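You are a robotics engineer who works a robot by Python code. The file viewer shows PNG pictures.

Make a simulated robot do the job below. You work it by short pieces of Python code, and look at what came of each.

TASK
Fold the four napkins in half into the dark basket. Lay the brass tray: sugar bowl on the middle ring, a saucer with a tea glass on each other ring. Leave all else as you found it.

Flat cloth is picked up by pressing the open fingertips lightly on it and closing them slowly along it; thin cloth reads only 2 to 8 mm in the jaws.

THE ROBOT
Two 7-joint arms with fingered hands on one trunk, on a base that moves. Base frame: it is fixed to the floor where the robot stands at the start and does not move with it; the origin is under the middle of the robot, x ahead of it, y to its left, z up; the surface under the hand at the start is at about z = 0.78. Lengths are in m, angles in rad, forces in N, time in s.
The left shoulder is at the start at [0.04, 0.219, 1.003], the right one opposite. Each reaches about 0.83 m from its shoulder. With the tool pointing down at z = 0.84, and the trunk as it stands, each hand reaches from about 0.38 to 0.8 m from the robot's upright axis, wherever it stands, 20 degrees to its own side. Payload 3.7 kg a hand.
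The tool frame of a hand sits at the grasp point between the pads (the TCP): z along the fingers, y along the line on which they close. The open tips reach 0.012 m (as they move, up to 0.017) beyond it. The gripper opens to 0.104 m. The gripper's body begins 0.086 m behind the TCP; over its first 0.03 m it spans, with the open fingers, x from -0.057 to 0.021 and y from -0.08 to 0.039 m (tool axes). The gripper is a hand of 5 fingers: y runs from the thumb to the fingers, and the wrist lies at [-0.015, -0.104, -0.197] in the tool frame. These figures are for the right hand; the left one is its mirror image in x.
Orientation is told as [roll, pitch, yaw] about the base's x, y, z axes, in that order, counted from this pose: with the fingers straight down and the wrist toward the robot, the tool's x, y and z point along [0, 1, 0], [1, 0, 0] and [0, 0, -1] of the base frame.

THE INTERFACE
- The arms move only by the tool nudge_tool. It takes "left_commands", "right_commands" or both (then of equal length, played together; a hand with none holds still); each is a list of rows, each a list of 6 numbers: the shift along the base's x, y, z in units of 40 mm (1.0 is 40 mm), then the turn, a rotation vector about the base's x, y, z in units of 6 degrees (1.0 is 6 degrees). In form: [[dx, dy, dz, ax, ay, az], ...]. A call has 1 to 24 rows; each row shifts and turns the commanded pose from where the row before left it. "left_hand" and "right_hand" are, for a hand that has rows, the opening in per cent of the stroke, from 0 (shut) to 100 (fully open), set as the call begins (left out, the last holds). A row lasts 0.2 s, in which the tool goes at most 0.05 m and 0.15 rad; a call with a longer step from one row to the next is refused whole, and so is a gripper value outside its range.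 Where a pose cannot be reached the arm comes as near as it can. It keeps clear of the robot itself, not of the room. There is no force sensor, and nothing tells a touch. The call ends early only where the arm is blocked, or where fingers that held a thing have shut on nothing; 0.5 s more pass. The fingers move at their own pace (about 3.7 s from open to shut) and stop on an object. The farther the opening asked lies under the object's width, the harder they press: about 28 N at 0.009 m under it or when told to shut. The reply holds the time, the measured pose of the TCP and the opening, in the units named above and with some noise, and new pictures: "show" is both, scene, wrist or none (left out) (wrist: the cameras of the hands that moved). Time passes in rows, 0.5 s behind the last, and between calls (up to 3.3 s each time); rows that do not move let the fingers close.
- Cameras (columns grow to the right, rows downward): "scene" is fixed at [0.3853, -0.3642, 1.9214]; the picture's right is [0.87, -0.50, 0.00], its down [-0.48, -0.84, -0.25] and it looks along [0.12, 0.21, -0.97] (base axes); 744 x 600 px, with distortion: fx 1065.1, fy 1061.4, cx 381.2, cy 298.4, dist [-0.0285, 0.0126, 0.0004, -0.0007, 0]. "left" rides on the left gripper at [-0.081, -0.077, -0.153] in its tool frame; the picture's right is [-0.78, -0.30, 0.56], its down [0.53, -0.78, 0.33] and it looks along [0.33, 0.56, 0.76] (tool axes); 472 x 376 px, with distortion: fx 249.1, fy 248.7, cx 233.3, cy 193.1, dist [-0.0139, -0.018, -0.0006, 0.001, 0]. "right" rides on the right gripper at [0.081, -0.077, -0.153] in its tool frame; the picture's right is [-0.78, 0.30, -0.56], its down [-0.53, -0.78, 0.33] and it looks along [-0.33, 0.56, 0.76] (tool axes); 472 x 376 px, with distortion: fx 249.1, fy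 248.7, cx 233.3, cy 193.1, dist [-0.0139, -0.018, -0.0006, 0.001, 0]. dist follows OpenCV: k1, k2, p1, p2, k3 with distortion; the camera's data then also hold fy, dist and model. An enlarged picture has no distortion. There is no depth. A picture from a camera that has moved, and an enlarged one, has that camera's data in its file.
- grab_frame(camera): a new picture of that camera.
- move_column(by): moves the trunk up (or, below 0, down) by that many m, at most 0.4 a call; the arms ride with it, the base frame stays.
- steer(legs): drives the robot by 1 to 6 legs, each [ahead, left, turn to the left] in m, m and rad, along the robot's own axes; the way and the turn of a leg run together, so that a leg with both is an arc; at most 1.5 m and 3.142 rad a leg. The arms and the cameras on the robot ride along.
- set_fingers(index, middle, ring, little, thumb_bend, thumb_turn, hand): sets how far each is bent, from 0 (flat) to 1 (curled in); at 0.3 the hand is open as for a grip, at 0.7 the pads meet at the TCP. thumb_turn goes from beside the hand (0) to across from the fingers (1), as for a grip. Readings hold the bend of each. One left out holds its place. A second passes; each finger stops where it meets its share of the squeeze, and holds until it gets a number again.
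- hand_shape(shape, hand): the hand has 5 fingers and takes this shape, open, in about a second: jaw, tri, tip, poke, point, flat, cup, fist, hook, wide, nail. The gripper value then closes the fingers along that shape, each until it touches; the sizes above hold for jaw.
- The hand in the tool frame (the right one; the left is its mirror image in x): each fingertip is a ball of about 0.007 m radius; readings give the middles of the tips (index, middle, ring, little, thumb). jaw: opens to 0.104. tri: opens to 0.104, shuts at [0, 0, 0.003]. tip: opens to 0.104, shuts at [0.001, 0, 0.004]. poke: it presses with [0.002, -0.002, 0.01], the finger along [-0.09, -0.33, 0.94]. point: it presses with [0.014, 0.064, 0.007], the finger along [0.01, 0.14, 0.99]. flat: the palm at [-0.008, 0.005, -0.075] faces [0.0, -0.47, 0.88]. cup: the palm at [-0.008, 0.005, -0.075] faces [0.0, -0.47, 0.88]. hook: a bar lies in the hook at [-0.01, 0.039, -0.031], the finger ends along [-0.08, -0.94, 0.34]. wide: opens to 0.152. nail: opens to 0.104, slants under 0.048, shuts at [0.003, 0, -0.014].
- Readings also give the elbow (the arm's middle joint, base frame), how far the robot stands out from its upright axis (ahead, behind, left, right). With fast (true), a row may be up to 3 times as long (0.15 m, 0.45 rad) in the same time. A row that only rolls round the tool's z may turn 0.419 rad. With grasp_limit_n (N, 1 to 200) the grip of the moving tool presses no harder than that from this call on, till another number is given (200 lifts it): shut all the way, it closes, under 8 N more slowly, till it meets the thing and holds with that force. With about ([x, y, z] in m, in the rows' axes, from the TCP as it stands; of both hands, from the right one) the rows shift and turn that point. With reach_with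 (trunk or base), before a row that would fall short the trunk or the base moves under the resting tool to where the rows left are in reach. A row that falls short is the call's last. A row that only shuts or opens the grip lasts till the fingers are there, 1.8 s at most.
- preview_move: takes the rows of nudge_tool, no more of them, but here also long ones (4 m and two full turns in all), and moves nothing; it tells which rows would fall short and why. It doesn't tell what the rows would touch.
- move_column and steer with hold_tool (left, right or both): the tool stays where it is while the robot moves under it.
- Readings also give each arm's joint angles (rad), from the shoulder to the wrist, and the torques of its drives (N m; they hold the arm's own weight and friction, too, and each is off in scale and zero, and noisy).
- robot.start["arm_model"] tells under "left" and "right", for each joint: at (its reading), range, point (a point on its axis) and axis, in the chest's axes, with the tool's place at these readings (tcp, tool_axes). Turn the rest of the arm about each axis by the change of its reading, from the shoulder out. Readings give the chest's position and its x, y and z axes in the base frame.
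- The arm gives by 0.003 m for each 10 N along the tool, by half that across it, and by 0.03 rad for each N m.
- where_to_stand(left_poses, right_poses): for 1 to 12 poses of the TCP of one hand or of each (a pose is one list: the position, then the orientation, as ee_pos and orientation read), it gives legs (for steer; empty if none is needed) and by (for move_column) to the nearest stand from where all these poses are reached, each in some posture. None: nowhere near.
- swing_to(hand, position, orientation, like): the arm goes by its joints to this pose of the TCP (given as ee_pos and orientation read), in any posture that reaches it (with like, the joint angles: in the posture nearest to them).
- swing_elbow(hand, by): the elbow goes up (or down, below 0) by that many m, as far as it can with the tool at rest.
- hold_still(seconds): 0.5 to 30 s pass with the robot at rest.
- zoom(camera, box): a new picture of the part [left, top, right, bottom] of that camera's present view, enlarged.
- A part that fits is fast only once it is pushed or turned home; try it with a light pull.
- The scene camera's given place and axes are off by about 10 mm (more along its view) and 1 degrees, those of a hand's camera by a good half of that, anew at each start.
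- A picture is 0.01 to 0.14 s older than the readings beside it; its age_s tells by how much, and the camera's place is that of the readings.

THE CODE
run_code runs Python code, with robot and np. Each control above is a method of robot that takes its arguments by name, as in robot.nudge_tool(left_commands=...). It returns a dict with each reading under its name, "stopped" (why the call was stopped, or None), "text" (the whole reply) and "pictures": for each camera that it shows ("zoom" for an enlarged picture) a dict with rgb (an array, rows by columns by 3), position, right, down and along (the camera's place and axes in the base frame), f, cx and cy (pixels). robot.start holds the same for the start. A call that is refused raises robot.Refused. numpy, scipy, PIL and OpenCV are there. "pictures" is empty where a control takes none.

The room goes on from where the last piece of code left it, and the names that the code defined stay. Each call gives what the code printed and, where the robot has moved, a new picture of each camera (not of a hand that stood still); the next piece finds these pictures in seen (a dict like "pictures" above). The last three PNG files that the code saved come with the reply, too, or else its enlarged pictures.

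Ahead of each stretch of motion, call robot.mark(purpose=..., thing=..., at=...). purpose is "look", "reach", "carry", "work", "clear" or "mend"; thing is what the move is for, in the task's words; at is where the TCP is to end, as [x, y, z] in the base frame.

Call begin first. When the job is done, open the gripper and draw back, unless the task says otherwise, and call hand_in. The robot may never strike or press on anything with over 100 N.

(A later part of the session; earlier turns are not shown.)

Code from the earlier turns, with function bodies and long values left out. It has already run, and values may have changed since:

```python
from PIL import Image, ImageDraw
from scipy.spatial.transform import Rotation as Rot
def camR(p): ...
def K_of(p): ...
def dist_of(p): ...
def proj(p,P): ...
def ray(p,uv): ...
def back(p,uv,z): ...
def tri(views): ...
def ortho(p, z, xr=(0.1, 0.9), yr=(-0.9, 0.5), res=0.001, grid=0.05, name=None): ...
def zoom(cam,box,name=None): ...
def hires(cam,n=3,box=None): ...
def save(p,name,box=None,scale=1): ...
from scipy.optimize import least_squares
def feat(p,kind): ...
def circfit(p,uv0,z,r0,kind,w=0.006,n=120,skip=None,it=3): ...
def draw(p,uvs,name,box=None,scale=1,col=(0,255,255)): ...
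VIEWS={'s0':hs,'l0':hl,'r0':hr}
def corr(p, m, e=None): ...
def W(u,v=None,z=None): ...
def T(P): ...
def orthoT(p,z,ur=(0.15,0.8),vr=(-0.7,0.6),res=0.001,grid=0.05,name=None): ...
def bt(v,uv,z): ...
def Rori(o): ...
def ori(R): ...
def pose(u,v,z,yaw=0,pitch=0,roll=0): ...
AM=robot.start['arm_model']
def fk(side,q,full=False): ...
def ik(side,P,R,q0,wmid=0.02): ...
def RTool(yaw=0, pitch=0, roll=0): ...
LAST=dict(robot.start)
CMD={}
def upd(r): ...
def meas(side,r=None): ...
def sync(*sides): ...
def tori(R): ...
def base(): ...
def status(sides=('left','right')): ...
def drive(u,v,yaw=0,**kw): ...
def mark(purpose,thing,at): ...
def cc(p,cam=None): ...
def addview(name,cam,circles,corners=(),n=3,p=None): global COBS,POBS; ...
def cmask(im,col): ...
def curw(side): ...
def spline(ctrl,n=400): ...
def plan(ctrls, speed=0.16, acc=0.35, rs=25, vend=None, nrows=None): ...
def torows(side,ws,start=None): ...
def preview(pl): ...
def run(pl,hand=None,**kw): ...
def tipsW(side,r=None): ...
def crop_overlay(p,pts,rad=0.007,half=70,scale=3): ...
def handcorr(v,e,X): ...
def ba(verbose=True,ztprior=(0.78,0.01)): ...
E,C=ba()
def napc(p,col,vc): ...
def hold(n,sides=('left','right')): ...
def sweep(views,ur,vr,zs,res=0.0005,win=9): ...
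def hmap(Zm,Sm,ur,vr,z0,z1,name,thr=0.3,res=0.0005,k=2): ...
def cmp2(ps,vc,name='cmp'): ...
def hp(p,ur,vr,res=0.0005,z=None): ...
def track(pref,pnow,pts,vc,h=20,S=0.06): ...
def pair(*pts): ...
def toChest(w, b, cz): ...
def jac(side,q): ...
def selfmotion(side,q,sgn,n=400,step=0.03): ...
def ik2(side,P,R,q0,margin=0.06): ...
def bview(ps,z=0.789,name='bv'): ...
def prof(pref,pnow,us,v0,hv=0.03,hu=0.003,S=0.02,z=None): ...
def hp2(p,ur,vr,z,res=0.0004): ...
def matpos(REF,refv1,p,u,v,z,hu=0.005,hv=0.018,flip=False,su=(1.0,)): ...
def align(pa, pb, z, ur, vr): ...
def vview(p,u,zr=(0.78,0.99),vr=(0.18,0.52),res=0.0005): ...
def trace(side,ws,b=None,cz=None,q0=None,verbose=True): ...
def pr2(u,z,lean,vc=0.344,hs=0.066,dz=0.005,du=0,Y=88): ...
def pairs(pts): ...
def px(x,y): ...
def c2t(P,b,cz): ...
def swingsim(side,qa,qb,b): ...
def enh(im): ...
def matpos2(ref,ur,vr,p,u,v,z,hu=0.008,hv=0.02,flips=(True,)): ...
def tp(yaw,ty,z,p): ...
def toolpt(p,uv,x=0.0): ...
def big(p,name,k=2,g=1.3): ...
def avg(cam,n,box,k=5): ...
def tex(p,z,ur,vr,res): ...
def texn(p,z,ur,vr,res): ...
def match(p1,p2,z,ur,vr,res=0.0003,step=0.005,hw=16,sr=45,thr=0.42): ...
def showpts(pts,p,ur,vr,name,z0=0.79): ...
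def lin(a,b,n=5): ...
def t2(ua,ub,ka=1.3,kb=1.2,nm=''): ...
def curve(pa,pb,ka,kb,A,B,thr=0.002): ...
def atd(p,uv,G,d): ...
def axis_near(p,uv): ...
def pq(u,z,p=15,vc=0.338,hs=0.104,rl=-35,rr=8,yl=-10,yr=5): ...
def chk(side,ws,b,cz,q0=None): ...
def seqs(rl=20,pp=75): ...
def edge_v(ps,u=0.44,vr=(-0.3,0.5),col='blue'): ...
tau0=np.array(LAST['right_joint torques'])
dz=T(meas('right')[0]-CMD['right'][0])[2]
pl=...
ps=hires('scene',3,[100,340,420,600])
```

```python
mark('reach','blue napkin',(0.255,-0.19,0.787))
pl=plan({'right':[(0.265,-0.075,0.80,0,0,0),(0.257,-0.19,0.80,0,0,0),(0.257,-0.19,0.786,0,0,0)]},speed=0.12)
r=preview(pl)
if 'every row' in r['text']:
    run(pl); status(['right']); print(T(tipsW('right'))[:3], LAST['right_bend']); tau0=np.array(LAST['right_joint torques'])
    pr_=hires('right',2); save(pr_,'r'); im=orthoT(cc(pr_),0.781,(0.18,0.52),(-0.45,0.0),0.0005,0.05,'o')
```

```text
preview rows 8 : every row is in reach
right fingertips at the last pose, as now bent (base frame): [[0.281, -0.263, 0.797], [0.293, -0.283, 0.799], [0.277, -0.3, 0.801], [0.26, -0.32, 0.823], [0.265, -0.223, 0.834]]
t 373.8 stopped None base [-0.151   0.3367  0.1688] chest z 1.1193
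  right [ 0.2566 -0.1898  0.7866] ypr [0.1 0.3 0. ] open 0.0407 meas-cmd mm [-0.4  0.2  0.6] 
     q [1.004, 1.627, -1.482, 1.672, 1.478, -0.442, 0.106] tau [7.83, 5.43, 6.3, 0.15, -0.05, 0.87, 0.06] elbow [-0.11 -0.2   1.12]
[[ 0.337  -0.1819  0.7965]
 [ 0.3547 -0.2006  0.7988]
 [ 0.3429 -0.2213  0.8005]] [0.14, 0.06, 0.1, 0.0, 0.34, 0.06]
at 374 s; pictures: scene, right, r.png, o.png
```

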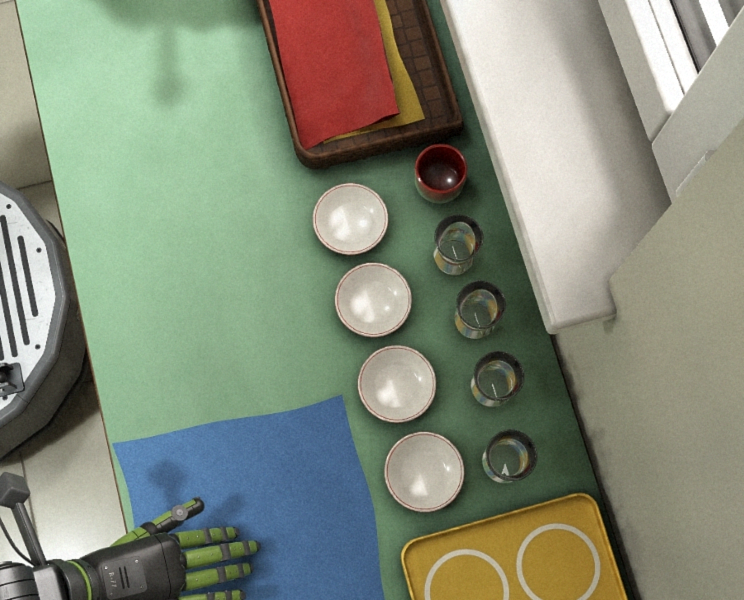

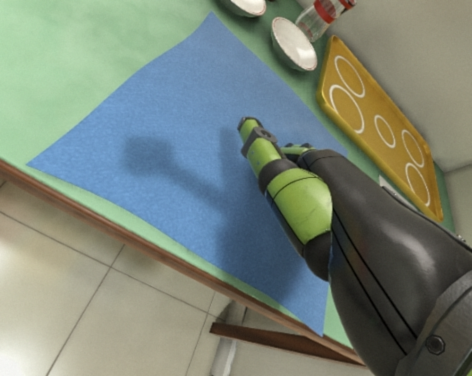

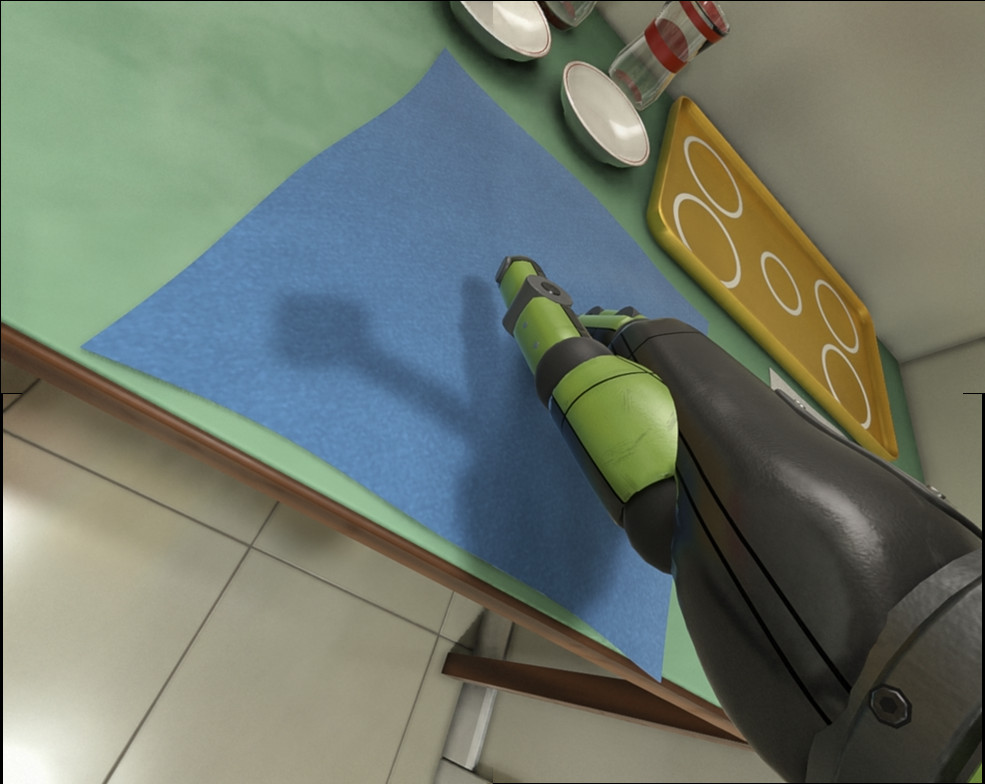

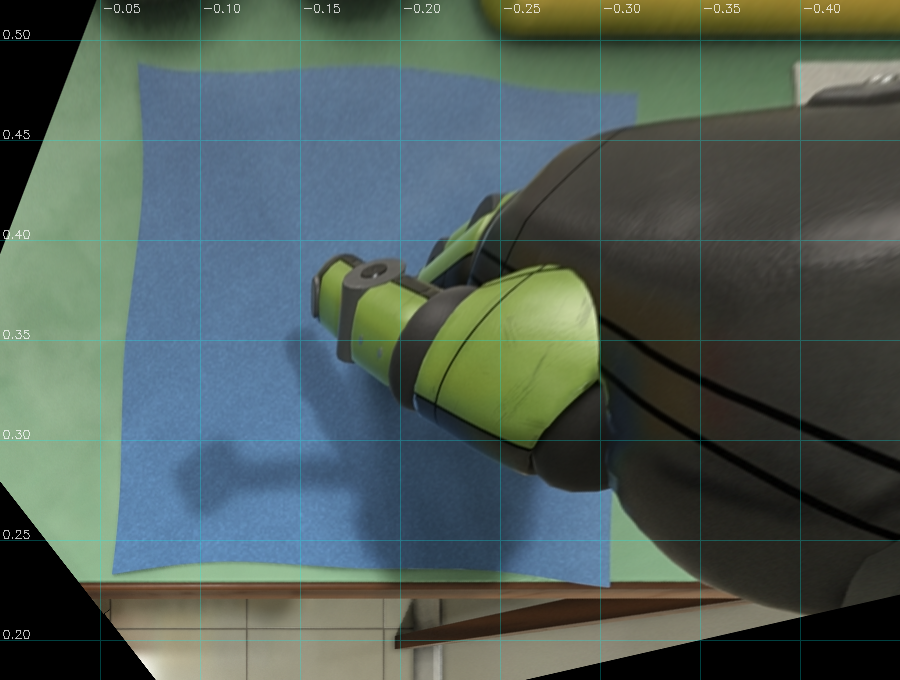

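```python
mark('work','blue napkin',(0.17,-0.187,0.775))
pl=plan({'right':[(0.257,-0.187,0.7752,0,0,0)]},speed=0.04,nrows=2)
pl2={'right':np.array([(0.257-0.062*f,-0.187,0.7752,0,0,0) for f in (0.06,0.2,0.36,0.52,0.68,0.84,0.96,1.0)])}
pl={'right':np.vstack([pl['right'],pl2['right']])}
r=preview(pl)
if 'every row' in r['text']:
    run(pl); status(['right']); print(T(tipsW('right'))[:3], LAST['right_bend'], np.array(LAST['right_joint torques'])-tau0)
    pr_=hires('right',2); save(pr_,'r'); im=orthoT(cc(pr_),0.781,(0.15,0.52),(-0.45,0.0),0.0005,0.05,'o')
```

```text
preview rows 10 : every row is in reach
right fingertips at the last pose, as now bent (base frame): [[0.221, -0.242, 0.785], [0.233, -0.265, 0.788], [0.218, -0.281, 0.79], [0.201, -0.302, 0.812], [0.206, -0.204, 0.823]]
t 376.1 stopped None base [-0.151   0.3368  0.1688] chest z 1.1193
  right [ 0.1945 -0.1866  0.7768] ypr [-0.1  0.6 -0. ] open 0.0403 meas-cmd mm [-0.5  0.4  1.6] 
     q [0.923, 1.778, -1.555, 1.822, 1.422, -0.286, 0.157] tau [3.22, 6.45, 4.41, 0.29, -0.01, 0.3, -0.02] elbow [-0.15 -0.19  1.15]
[[ 0.2768 -0.1779  0.7884]
 [ 0.2925 -0.1976  0.7896]
 [ 0.2806 -0.2183  0.7912]] [0.11, 0.06, 0.1, 0.0, 0.34, 0.06] [-4.61  1.02 -1.89  0.14  0.04 -0.57 -0.08]
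at 376 s; pictures: scene, right, r.png, o.png
```

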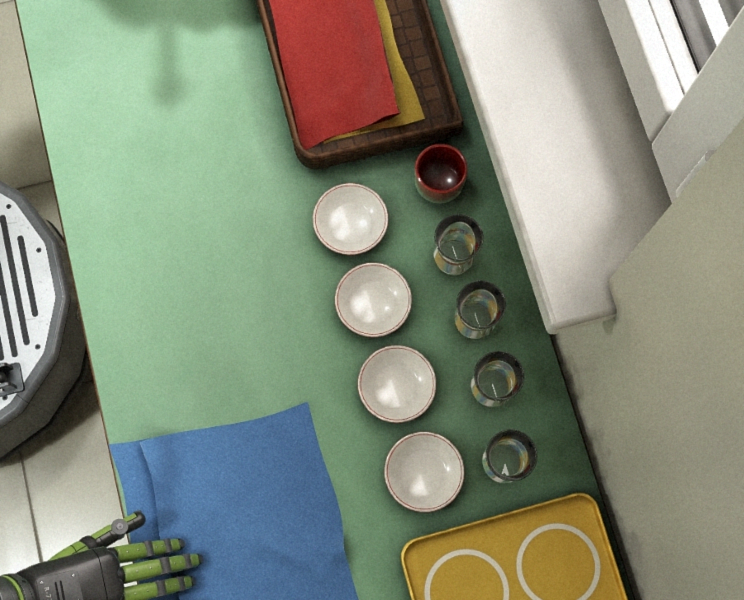

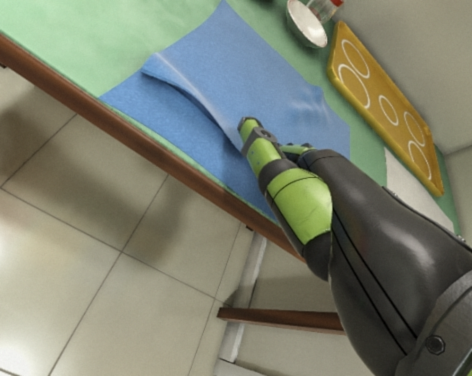

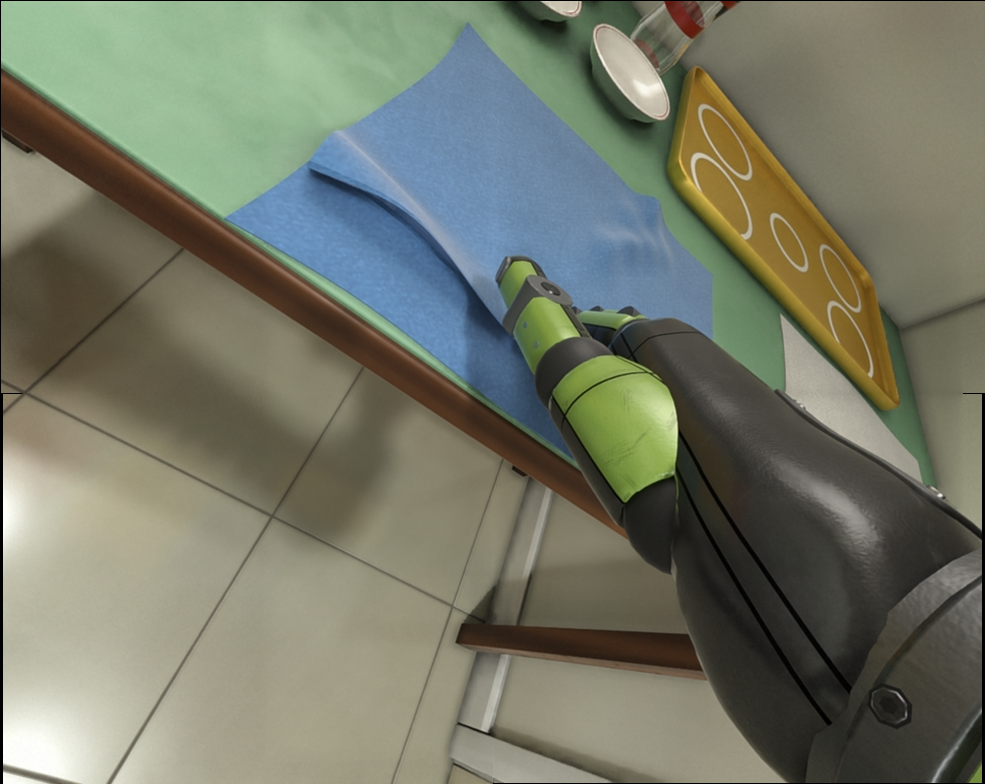

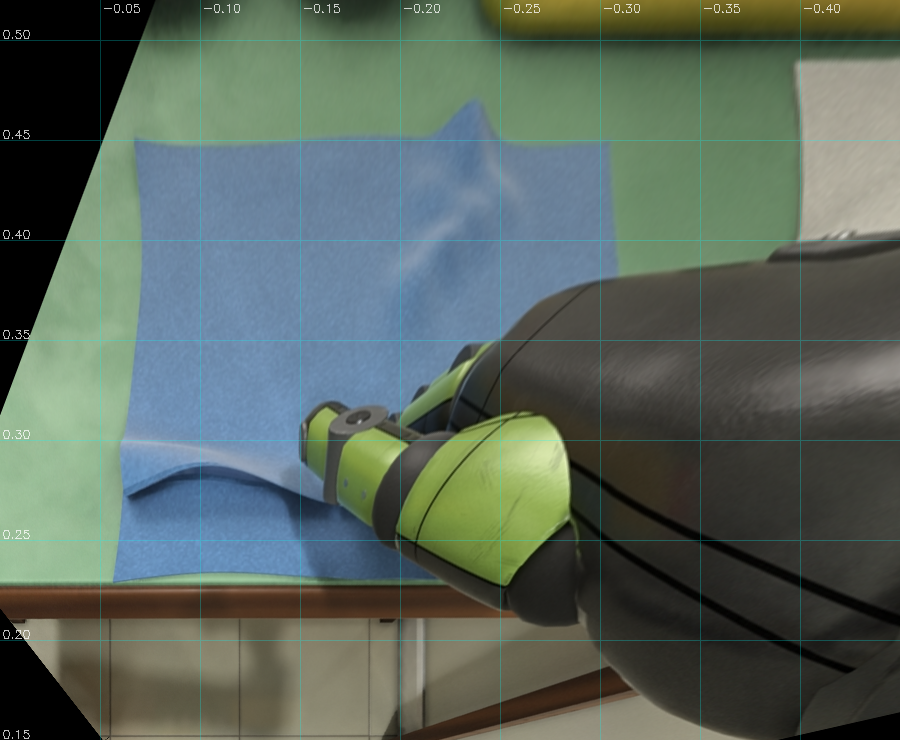

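```python
def tipoff(yaw,p,roll,op,which):  # table-frame offset of a tip from the TCP in shape tip; op in per cent
    y=0.0075+op/100*0.0515
    return RTool(yaw,p,roll)@np.array([0,y if which=='i' else -y,0.0043 if which=='i' else 0.0033])
def at_tip(P,yaw,p,roll,op,which='i'): return tuple(np.r_[np.array(P)-tipoff(yaw,p,roll,op,which),yaw,p,roll])
def elbows(side,ws,b,cz,q0=None):
    out=trace(side,ws,b,cz,q0,False); Rb=Rot.from_euler('z',b[2],degrees=True).as_matrix()
    E=np.array([Rb@fk(side,o[0],True)[2][3]+[b[0],b[1],cz] for o in out]); rg=np.array(AM[side]['range'])
    return out,E,max(o[1] for o in out),[round(float(np.min(np.minimum(o[0]-rg[:,0],rg[:,1]-o[0]))),2) for o in out]
b0=base(); cz=1.12
for b in ((-0.21,-0.08,0),(-0.21,-0.12,0),(-0.25,-0.10,0)):
  for side,vc,rl in (('right',-0.292,0),('right',-0.292,15),('left',-0.068,-20),('left',-0.068,-30)):
    rdy=(0.22,vc,0.85,0,40,rl); rel=np.array(rdy)+[b0[0]-b[0],b0[1]-b[1],0,0,0,0]
    o0=trace(side,lin(curw(side),rel,8),b0,cz,None,False)
    S=[rdy,at_tip((0.255,vc,0.789),0,45,rl,45),at_tip((0.232,vc,0.789),0,45,rl,45),(0.213,vc,0.778,0,70,rl),(0.26,vc+0.02,0.90,0,45,rl),(0.30,vc+0.08,1.06,0,20,rl)]
    ws=[]
    for a,c in zip(S[:-1],S[1:]): ws+=lin(a,c,3)
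    out,E,e,m=elbows(side,ws,b,cz,o0[-1][0])
    print(b,side,rl,'err0 %.3f err %.3f'%(max(o[1] for o in o0),e),'elbow v',E[2::3,1].round(2),'margin',m[2::3])
```

```text
(-0.21, -0.08, 0) right 0 err0 0.087 err 0.157 elbow v [-0.61 -0.61 -0.61 -0.61 -0.61] margin [0.06, 0.06, 0.06, 0.06, 0.06]
(-0.21, -0.08, 0) right 15 err0 0.069 err 0.144 elbow v [-0.61 -0.61 -0.61 -0.61 -0.61] margin [0.06, 0.06, 0.06, 0.06, 0.06]
(-0.21, -0.08, 0) left -20 err0 0.000 err 0.000 elbow v [0.28 0.28 0.25 0.32 0.37] margin [0.54, 0.52, 0.32, 0.28, 0.35]
(-0.21, -0.08, 0) left -30 err0 0.000 err 0.000 elbow v [0.31 0.31 0.28 0.35 0.39] margin [0.61, 0.56, 0.57, 0.3, 0.35]
(-0.21, -0.12, 0) right 0 err0 0.114 err 0.184 elbow v [-0.65 -0.65 -0.65 -0.65 -0.65] margin [0.06, 0.06, 0.06, 0.06, 0.06]
(-0.21, -0.12, 0) right 15 err0 0.094 err 0.163 elbow v [-0.65 -0.65 -0.65 -0.65 -0.65] margin [0.06, 0.06, 0.06, 0.06, 0.06]
(-0.21, -0.12, 0) left -20 err0 0.000 err 0.000 elbow v [0.28 0.28 0.25 0.31 0.36] margin [0.53, 0.48, 0.39, 0.23, 0.34]
(-0.21, -0.12, 0) left -30 err0 0.000 err 0.000 elbow v [0.3  0.31 0.27 0.34 0.37] margin [0.58, 0.52, 0.51, 0.28, 0.35]
(-0.25, -0.1, 0) right 0 err0 0.119 err 0.192 elbow v [-0.63 -0.63 -0.63 -0.63 -0.63] margin [0.06, 0.06, 0.06, 0.06, 0.06]
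(-0.25, -0.1, 0) right 15 err0 0.103 err 0.174 elbow v [-0.63 -0.63 -0.63 -0.63 -0.63] margin [0.06, 0.06, 0.06, 0.06, 0.06]
(-0.25, -0.1, 0) left -20 err0 0.000 err 0.000 elbow v [0.28 0.28 0.25 0.31 0.35] margin [0.62, 0.59, 0.46, 0.38, 0.5]
(-0.25, -0.1, 0) left -30 err0 0.000 err 0.000 elbow v [0.3  0.3  0.27 0.34 0.37] margin [0.6, 0.63, 0.47, 0.41, 0.51]
at 376 s; pictures: none, as the robot has not moved
```

```python
def ik2(side,P,R,q0,margin=0.06):
    rg=np.array(AM[side]['range'])+[margin,-margin]
    def f(q):
        p,r=fk(side,q); return np.r_[(p-P)*100,Rot.from_matrix(r@R.T).as_rotvec()*20,0.01*(q-q0)]
    s=least_squares(f,np.clip(q0,rg[:,0]+1e-3,rg[:,1]-1e-3),bounds=(rg[:,0],rg[:,1]),max_nfev=40)
    return s.x,np.linalg.norm(s.fun[:6])/100
for b in ((-0.21,-0.08,0),(-0.21,-0.12,0),(-0.18,-0.10,0)):
  for side,vc,rl in (('right',-0.292,-10),('right',-0.292,0),('right',-0.292,15)):
    rdy=(0.22,vc,0.85,0,40,rl); rel=np.array(rdy)+[b0[0]-b[0],b0[1]-b[1],0,0,0,0]
    o0=trace(side,lin(curw(side),rel,12),b0,cz,None,False)
    S=[rdy,at_tip((0.255,vc,0.789),0,45,rl,45),at_tip((0.232,vc,0.789),0,45,rl,45),(0.213,vc,0.778,0,70,rl),(0.26,vc+0.02,0.90,0,45,rl),(0.30,vc+0.08,1.06,0,20,rl)]
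    ws=[]
    for a,c in zip(S[:-1],S[1:]): ws+=lin(a,c,3)
    out,E,e,m=elbows(side,ws,b,cz,o0[-1][0])
    print(b,side,rl,'err0 %.3f err %.3f'%(max(o[1] for o in o0),e),'elbow v',E[2::3,1].round(2),'margin',m[2::3],o0[-1][0].round(2),out[8][0].round(2))
```

```text
(-0.21, -0.08, 0) right -10 err0 0.000 err 0.000 elbow v [-0.52 -0.52 -0.49 -0.54 -0.47] margin [0.33, 0.27, 0.06, 0.16, 0.24] [ 1.2   0.95 -2.05  2.38 -0.48 -1.67  1.8 ] [ 0.81  0.71 -2.11  1.81 -1.15 -1.94  2.12]
(-0.21, -0.08, 0) right 0 err0 0.000 err 0.000 elbow v [-0.54 -0.54 -0.51 -0.56 -0.51] margin [0.36, 0.34, 0.17, 0.14, 0.36] [ 1.3   1.07 -2.17  2.39 -0.56 -1.44  1.98] [ 0.86  0.79 -2.18  1.81 -1.23 -1.83  2.28]
(-0.21, -0.08, 0) right 15 err0 0.000 err 0.000 elbow v [-0.55 -0.56 -0.53 -0.58 -0.54] margin [0.19, 0.17, 0.3, 0.19, 0.34] [ 1.49  1.2  -2.38  2.33 -0.77 -1.11  2.32] [ 0.93  0.87 -2.27  1.76 -1.38 -1.69  2.56]
(-0.21, -0.12, 0) right -10 err0 0.000 err 0.000 elbow v [-0.53 -0.53 -0.51 -0.54 -0.47] margin [0.27, 0.21, 0.06, 0.19, 0.1] [ 1.13  0.81 -1.96  2.36 -0.45 -1.78  1.73] [ 0.77  0.62 -2.05  1.79 -1.16 -1.95  2.03]
(-0.21, -0.12, 0) right 0 err0 0.000 err 0.000 elbow v [-0.56 -0.56 -0.53 -0.57 -0.51] margin [0.43, 0.38, 0.19, 0.16, 0.37] [ 1.12  0.95 -1.96  2.38 -0.53 -1.53  1.85] [ 0.79  0.71 -2.08  1.81 -1.24 -1.82  2.18]
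(-0.21, -0.12, 0) right 15 err0 0.000 err 0.000 elbow v [-0.58 -0.58 -0.55 -0.6  -0.56] margin [0.33, 0.31, 0.32, 0.18, 0.36] [ 1.33  1.08 -2.21  2.35 -0.69 -1.22  2.21] [ 0.89  0.78 -2.21  1.78 -1.35 -1.69  2.46]
(-0.18, -0.1, 0) right -10 err0 0.008 err 0.003 elbow v [-0.49 -0.51 -0.51 -0.54 -0.47] margin [0.06, 0.06, 0.06, 0.09, 0.06] [ 1.43  0.72 -2.39  2.45 -0.38 -1.95  2.02] [ 0.68  0.7  -2.01  1.85 -1.27 -1.95  2.01]
(-0.18, -0.1, 0) right 0 err0 0.005 err 0.014 elbow v [-0.52 -0.52 -0.52 -0.56 -0.52] margin [0.06, 0.06, 0.06, 0.06, 0.28] [ 1.5   0.84 -2.51  2.45 -0.53 -1.73  2.15] [ 0.85  0.72 -2.25  1.86 -1.24 -1.95  2.21]
(-0.18, -0.1, 0) right 15 err0 0.000 err 0.010 elbow v [-0.57 -0.57 -0.54 -0.6  -0.54] margin [0.21, 0.19, 0.26, 0.1, 0.24] [ 1.39  1.17 -2.36  2.41 -0.8  -1.23  2.25] [ 0.88  0.84 -2.27  1.82 -1.41 -1.75  2.47]
at 376 s; pictures: none, as the robot has not moved
```

```python
c=cc(pr_)
for uv in ((530,487),(500,550),(462,620),(437,700),(455,730),(440,770),(458,642)):
    print(uv,T(back(c,uv,0.0)).round(3))
z1=zoom('right',[170,220,390,376],'z')
```

```text
Traceback (most recent call last):
  File "code224", line 1, in <module>
    c=cc(pr_)
  File "code13", line 3, in cc
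    cam=cam or p['cam']; q=corr(p,E[cam]); q['cam']=cam; return q
                                  ~^^^^^
IndexError: only integers, slices (`:`), ellipsis (`...`), numpy.newaxis (`None`) and integer or boolean arrays are valid indices
at 376 s; pictures: none, as the robot has not moved
```

```python
import linecache
keys=sorted([k for k in linecache.cache if k.startswith('code')],key=lambda k:int(k[4:]))
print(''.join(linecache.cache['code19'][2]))
for n in ('VIEWS','COBS','POBS','C','geo','ZT','handcorr','ba'):
    print(n,type(globals().get(n)), (list(VIEWS.keys()) if n=='VIEWS' else ''))
print(type(E),np.shape(E))
```

```text
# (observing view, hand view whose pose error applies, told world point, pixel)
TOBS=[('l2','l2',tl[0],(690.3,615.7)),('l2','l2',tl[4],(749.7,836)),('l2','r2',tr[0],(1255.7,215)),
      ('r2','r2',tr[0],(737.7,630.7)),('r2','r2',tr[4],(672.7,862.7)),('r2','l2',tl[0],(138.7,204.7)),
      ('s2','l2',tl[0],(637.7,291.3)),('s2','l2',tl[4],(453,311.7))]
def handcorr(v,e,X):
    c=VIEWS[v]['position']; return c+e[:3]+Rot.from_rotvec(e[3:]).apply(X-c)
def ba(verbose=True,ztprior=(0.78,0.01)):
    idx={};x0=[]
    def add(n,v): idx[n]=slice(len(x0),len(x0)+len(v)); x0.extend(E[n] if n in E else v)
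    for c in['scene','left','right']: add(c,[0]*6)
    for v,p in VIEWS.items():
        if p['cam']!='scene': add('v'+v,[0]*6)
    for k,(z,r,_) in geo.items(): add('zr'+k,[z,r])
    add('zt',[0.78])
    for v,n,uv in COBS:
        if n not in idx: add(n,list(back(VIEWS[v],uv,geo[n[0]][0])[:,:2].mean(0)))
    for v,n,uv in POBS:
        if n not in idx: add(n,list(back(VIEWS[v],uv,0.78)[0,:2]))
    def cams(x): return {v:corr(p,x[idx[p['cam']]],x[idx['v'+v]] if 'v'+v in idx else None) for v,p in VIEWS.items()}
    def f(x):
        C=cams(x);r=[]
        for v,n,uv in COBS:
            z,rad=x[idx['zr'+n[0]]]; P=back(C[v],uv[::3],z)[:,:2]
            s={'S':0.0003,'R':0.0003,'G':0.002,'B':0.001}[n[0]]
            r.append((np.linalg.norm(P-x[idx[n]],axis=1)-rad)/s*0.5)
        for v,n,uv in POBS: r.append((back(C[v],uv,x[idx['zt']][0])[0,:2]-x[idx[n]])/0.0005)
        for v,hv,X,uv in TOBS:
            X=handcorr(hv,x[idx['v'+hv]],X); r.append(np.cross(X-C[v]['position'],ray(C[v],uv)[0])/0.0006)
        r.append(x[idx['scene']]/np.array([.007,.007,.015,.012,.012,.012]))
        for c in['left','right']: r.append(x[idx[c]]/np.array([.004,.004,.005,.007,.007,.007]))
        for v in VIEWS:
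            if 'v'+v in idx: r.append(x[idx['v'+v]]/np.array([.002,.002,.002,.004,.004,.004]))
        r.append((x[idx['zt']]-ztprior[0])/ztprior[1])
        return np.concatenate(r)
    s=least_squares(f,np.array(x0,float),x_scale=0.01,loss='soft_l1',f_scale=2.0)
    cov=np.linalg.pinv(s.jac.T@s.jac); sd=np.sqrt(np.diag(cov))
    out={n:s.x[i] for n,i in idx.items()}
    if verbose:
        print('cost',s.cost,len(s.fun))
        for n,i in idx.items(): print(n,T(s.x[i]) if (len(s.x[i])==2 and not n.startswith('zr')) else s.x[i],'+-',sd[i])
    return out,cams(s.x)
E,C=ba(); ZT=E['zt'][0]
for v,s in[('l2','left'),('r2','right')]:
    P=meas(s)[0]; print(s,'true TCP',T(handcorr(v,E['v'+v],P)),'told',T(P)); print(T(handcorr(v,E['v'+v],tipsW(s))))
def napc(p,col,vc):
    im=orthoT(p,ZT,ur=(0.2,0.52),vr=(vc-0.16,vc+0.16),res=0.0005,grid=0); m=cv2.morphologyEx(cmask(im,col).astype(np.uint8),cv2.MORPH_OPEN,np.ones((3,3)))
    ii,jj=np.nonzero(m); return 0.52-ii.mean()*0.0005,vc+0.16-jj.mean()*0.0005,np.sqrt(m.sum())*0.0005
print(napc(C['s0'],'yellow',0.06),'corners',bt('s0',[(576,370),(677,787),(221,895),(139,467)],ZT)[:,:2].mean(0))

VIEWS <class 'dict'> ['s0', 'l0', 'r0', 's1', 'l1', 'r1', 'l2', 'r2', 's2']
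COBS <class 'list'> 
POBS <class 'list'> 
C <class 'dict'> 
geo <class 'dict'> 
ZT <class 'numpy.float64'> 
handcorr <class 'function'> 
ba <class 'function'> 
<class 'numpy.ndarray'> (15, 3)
at 376 s; pictures: none, as the robot has not moved
```

```python
E={}
E,C2=ba(verbose=False)
E,C2=ba(verbose=False)
for v in C2:
    try: print(v,(np.array(C2[v]['position'])-C[v]['position']).round(5),(np.array(C2[v]['along'])-C[v]['along']).round(5))
    except Exception as ex: print(v,ex)
print({k:E[k].round(4) for k in ('scene','left','right','zt')})
import pickle,copy; E_BACKUP=copy.deepcopy(E)
cam_=cc(pr_)
for uv in ((530,487),(500,550),(462,620),(437,700),(455,730),(440,770),(458,642)):
    print(uv,T(back(cam_,uv,0.0)).round(3))
z1=zoom('right',[170,220,390,376],'z')
```

```text
s0 [-0. -0. -0.] [0. 0. 0.]
l0 [ 0. -0.  0.] [0. 0. 0.]
r0 [-0.  0.  0.] [ 0. -0.  0.]
s1 [-0. -0. -0.] [0. 0. 0.]
l1 [ 0. -0.  0.] [-0.  0. -0.]
r1 [-0.  0.  0.] [-0. -0. -0.]
l2 [-0.  0.  0.] [-0.  0. -0.]
r2 [-0.  0.  0.] [-0. -0.  0.]
s2 [-0. -0. -0.] [0. 0. 0.]
{'scene': array([ 0.0007, -0.0015,  0.0006, -0.0016,  0.0073, -0.0022]), 'left': array([ 0.0044,  0.0008, -0.0098, -0.007 ,  0.0084,  0.0123]), 'right': array([ 0.0015, -0.0036, -0.0005, -0.0088, -0.0054, -0.013 ]), 'zt': array([0.7812])}
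(530, 487) [[ 0.658 -0.705  0.   ]]
(500, 550) [[ 0.476 -0.674  0.   ]]
(462, 620) [[ 0.305 -0.636 -0.   ]]
(437, 700) [[ 0.157 -0.638 -0.   ]]
(455, 730) [[ 0.124 -0.696 -0.   ]]
(440, 770) [[ 0.059 -0.689  0.   ]]
(458, 642) [[ 0.264 -0.643  0.   ]]
at 376 s; pictures: z.png
```

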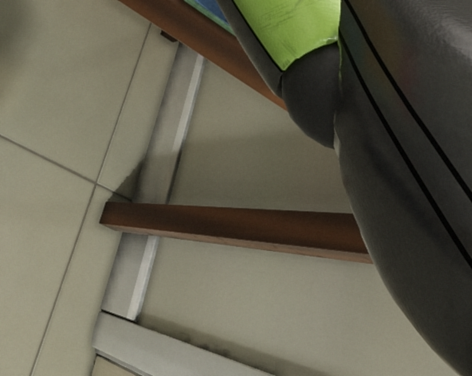

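```python
mark('reach','blue napkin',(0.225,-0.292,0.86))
pl=plan({'right':[(0.195,-0.187,0.83,0,0,0),(0.24,-0.05,0.87,0,15,0),(0.284,0.105,0.86,0,40,5)],'left':[(0.39,0.44,0.97,-5,8,-20),(0.33,0.38,0.91,0,25,-20),(0.284,0.329,0.86,0,40,-20)]},speed=0.16)
r=preview(pl)
if 'every row' in r['text']:
    r=run(pl,hand={'left':45},grasp_limit_n=12)
    if not r['stopped']:
        upd(robot.hand_shape(shape='tip',hand='right')); status(); print(LAST['stands out'])
```

```text
preview rows 14 : every row is in reach
left fingertips at the last pose, as now bent (base frame): [[0.374, 0.241, 0.872], [0.336, 0.278, 0.891], [0.336, 0.296, 0.89], [0.337, 0.309, 0.892], [0.344, 0.25, 0.846]]
right fingertips at the last pose, as now bent (base frame): [[0.357, 0.024, 0.923], [0.363, 0.002, 0.932], [0.35, -0.015, 0.925], [0.323, -0.035, 0.933], [0.32, 0.064, 0.935]]
t 380.8 stopped None base [-0.1509  0.3367  0.1688] chest z 1.1193
  left [0.284  0.3285 0.8612] ypr [ -0.3  40.3 -19.7] open 0.0455 meas-cmd mm [-0.  -0.5  1.2] 
     q [1.302, 0.428, -2.068, 2.206, -0.382, -1.593, 2.155] tau [12.52, -0.81, 4.28, 2.82, -0.95, -0.47, 0.04] elbow [0.17 0.67 1.03]
  right [0.2834 0.1051 0.8612] ypr [-0.1 40.2  5. ] open 0.0931 meas-cmd mm [-0.6  0.1  1.2] 
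     q [1.236, 1.257, -2.026, 2.388, -0.607, -1.176, 2.0] tau [10.16, 1.8, 4.47, 4.34, -1.02, -0.28, 0.03] elbow [-0.01 -0.18  1.07]
[0.49, 0.37, 0.41, 0.59]
at 381 s; pictures: scene, right, left
```

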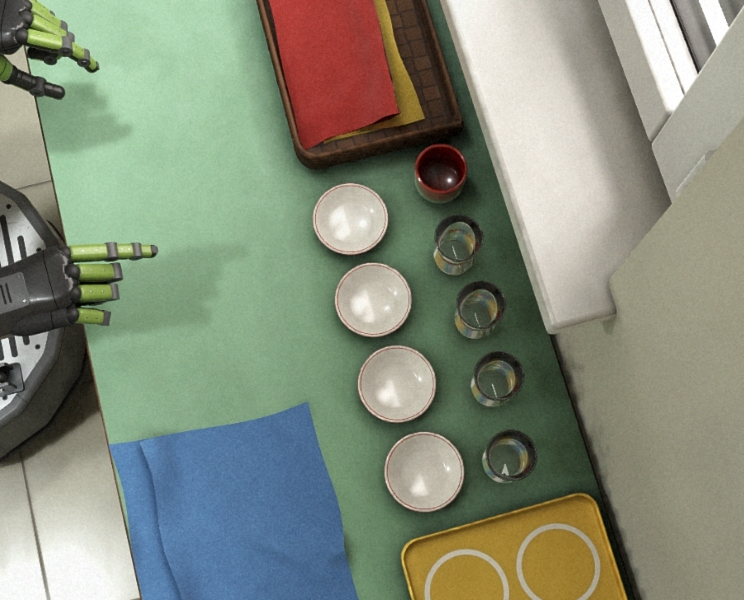

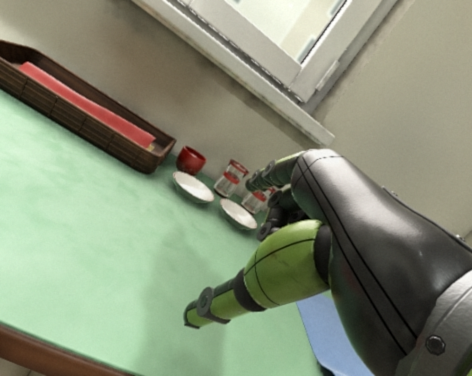

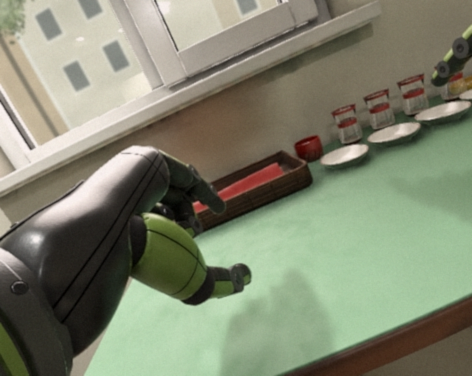

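```python
def pinseq(vc,rl,sh):
    S_=[(0.225,vc,0.86,0,40,rl),at_tip((0.255,vc,0.789),0,45,rl,45),at_tip((0.232,vc,0.789),0,45,rl,45),(0.213,vc,0.778,0,70,rl),(0.26,vc+0.03,0.90,0,45,rl),(0.30,vc+0.12,1.06,0,20,rl)]
    return [tuple(np.array(s)+[sh[0],sh[1],0,0,0,0]) for s in S_]
b0=base()
for bv in (-0.01,):
    sh=(b0[0]+0.21,b0[1]-bv)
    Sr=pinseq(-0.292,5,sh); Sl=pinseq(-0.068,-25,sh)
    pl={}
    for s,S_ in (('right',Sr),('left',Sl)):
        S_=[curw(s)]+S_; ws=[]
        for a_,c_ in zip(S_[:-1],S_[1:]): ws+=lin(a_,c_,4)
        pl[s]=np.array(ws)
        o_=elbows(s,ws,b0,1.12); print(s,(o_[1][3::4]-[sh[0],sh[1],0]).round(2).tolist(),o_[2],o_[3][3::4])
    preview(pl)
```

```text
right [[-0.11, -0.54, 1.09], [-0.06, -0.52, 1.04], [-0.07, -0.52, 1.04], [-0.05, -0.49, 0.99], [-0.08, -0.53, 1.09], [0.02, -0.47, 1.18]] 2.0771395217079883e-06 [0.18, 0.46, 0.44, 0.35, 0.18, 0.33]
left [[0.11, 0.3, 1.01], [0.09, 0.28, 0.96], [0.09, 0.28, 0.95], [0.08, 0.25, 0.93], [0.11, 0.33, 1.05], [0.05, 0.43, 1.19]] 1.0234758897261591e-06 [0.41, 0.43, 0.41, 0.26, 0.38, 0.37]
preview rows 24 : every row is in reach
left fingertips at the last pose, as now bent (base frame): [[0.477, 0.286, 1.069], [0.439, 0.327, 1.097], [0.44, 0.345, 1.096], [0.442, 0.358, 1.097], [0.42, 0.301, 1.048]]
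right fingertips at the last pose, as now bent (base frame): [[0.446, 0.066, 1.079], [0.369, 0.071, 1.102], [0.359, 0.057, 1.107], [0.354, 0.046, 1.112], [0.338, 0.093, 1.038]]
at 383 s; pictures: scene, right
```

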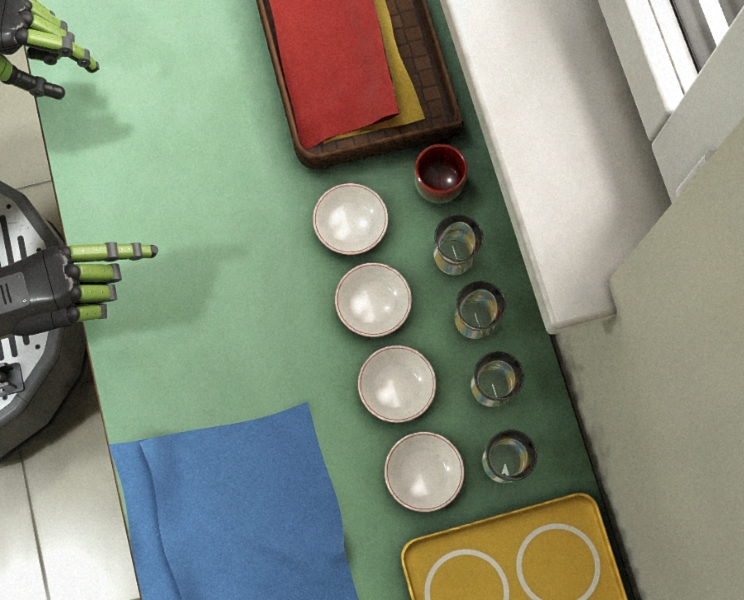

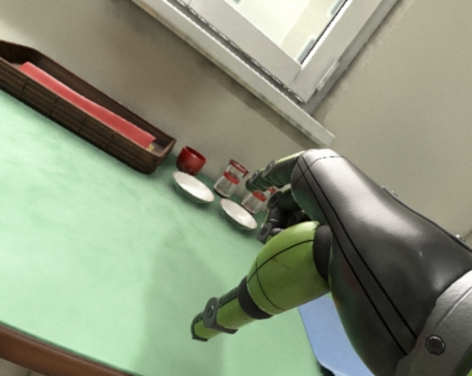

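```python
r=drive(-0.21,-0.01,0); print(r['stopped']); status(); print(LAST['stands out'])
pr_=hires('right',2); save(pr_,'r'); pl_=hires('left',2); save(pl_,'l')
ps=hires('scene',3,[60,340,420,600]); im=orthoT(cc(ps),0.781,(0.18,0.52),(-0.3,0.05),0.0004,0.05,'o')
```

```text
leg [-0.0596 -0.3466 -0.0029]
None
t 387.8 stopped None base [-0.2126 -0.0023 -0.1177] chest z 1.1192
  left [ 0.2233 -0.0193  0.8613] ypr [ -0.6  40.3 -19.6] open 0.0455 meas-cmd mm [0. 0. 0.] 
     q [1.302, 0.428, -2.07, 2.208, -0.384, -1.593, 2.155] tau [12.12, -0.37, 4.4, 2.41, -0.95, -0.44, 0.0] elbow [0.11 0.33 1.03]
  right [ 0.2218 -0.2427  0.8605] ypr [-0.3 40.1  5. ] open 0.0968 meas-cmd mm [0. 0. 0.] 
     q [1.234, 1.257, -2.026, 2.386, -0.607, -1.176, 2.0] tau [10.16, 2.01, 4.27, 4.26, -1.07, -0.24, 0.09] elbow [-0.07 -0.52  1.07]
[0.49, 0.37, 0.41, 0.59]
at 391 s; pictures: scene, right, left, r.png, l.png, o.png
```

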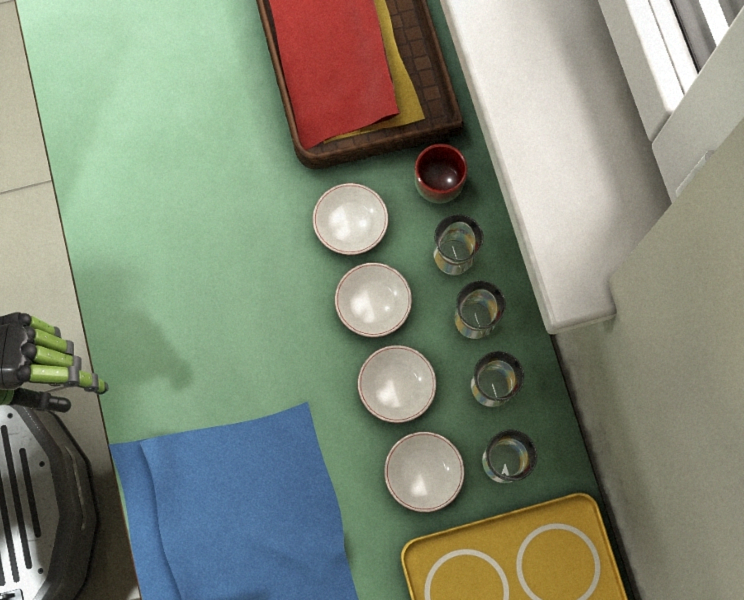

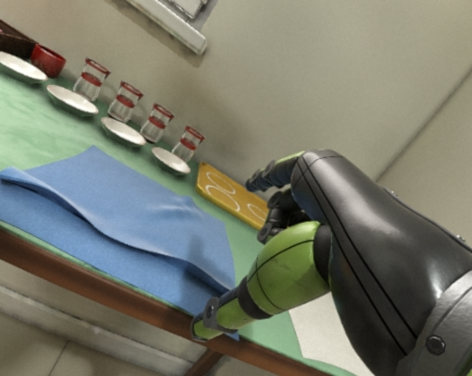

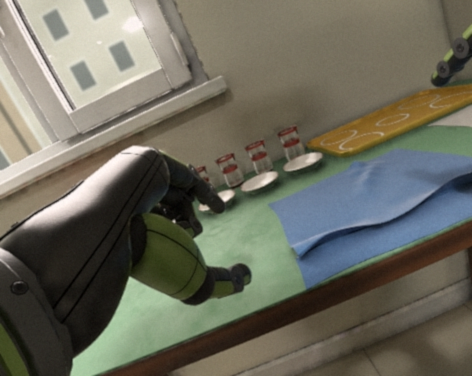

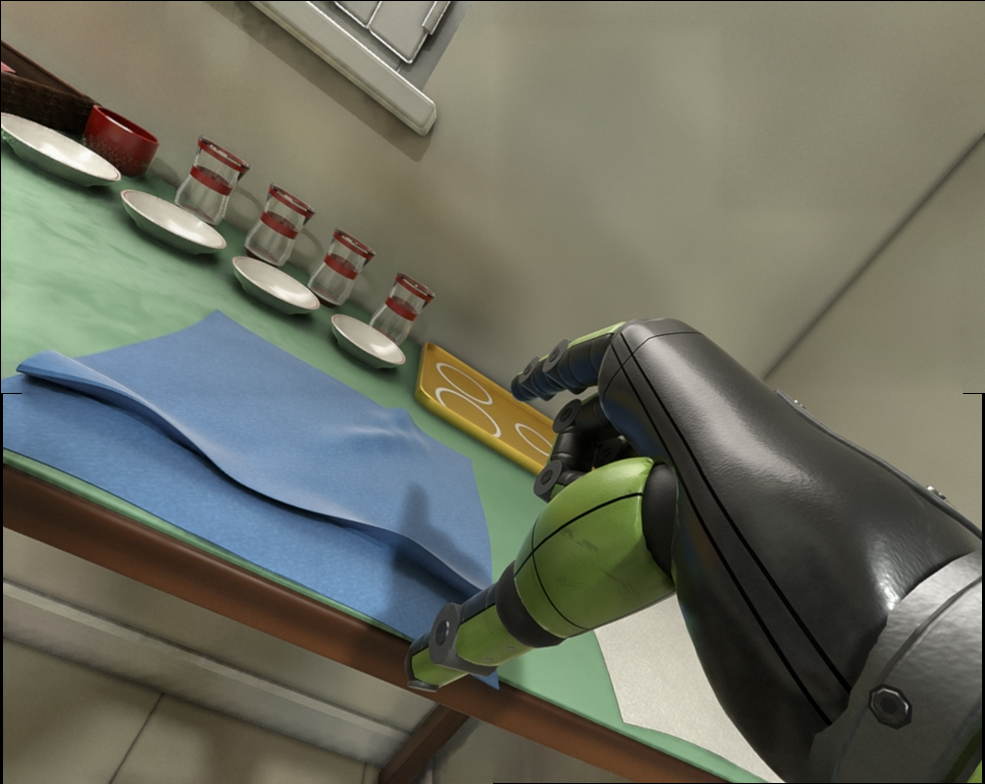

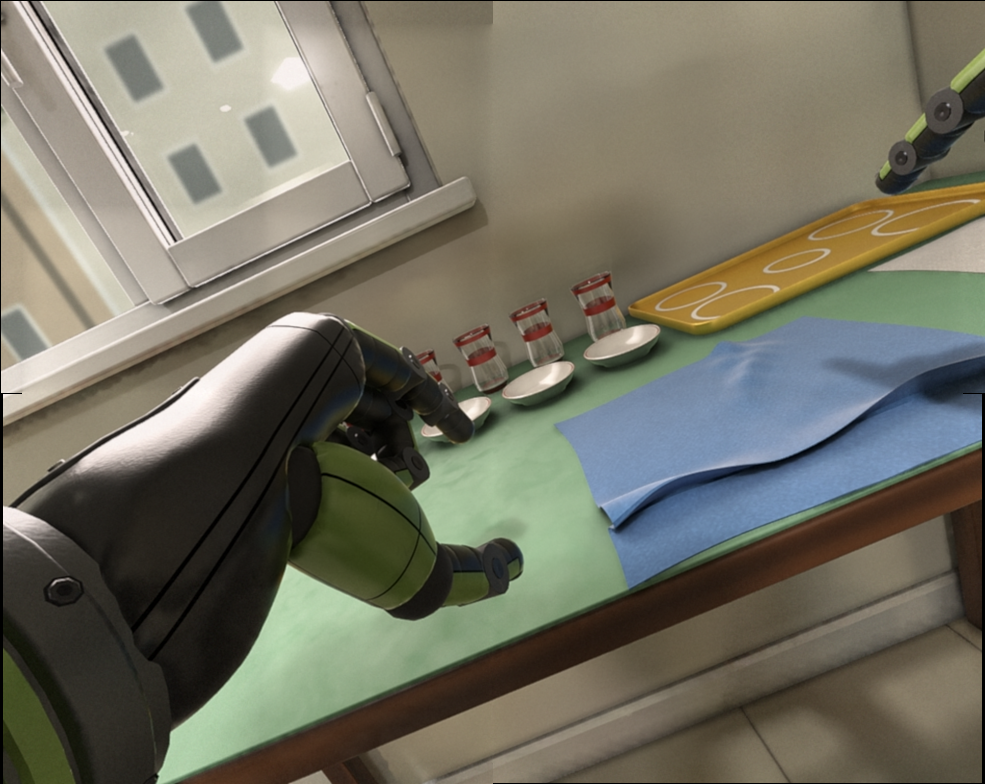

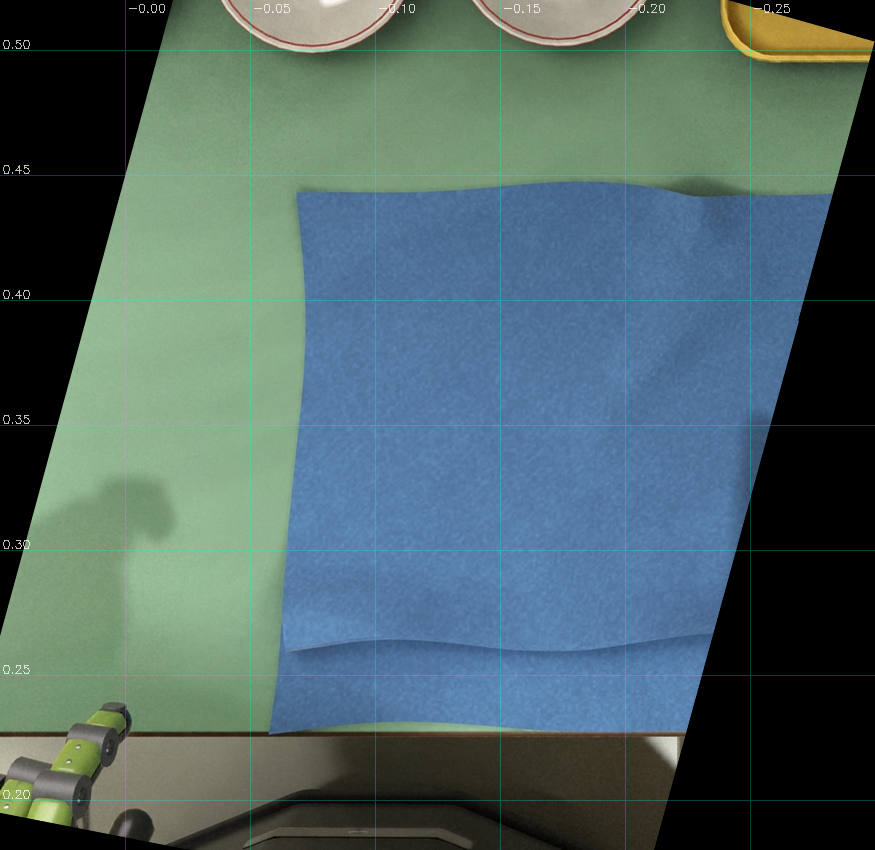

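```python
a_=orthoT(cc(pl_),0.781,(0.19,0.33),(-0.33,0.0),0.0003,0.025); b_=orthoT(cc(pr_),0.781,(0.19,0.33),(-0.45,-0.12),0.0003,0.025)
Image.fromarray(np.vstack([a_[:,:1100],b_[:,:1100]])).save('o.png')
print(T(back(cc(pr_),(498,688),0.781)),T(back(cc(pl_),(629,589),0.781)),T(back(cc(pr_),(623,722),0.781)))
print(T(tipsW('left')),np.array(LAST['left_fingertips']))
```

```text
[[ 0.2182 -0.3032  0.781 ]] [[ 0.2247 -0.0605  0.781 ]] [[ 0.2303 -0.3865  0.781 ]]
[[ 0.2491 -0.0215  0.8779]
 [ 0.1941  0.0052  0.891 ]
 [ 0.1903  0.0222  0.89  ]
 [ 0.1878  0.0353  0.8911]
 [ 0.2012 -0.0198  0.8385]] [[-0.0005  0.0304  0.0044]
 [ 0.0088 -0.0033 -0.0474]
 [ 0.0242 -0.0069 -0.0548]
 [ 0.0357 -0.0082 -0.0616]
 [ 0.0004 -0.0316  0.0031]]
at 391 s; pictures: o.png
```

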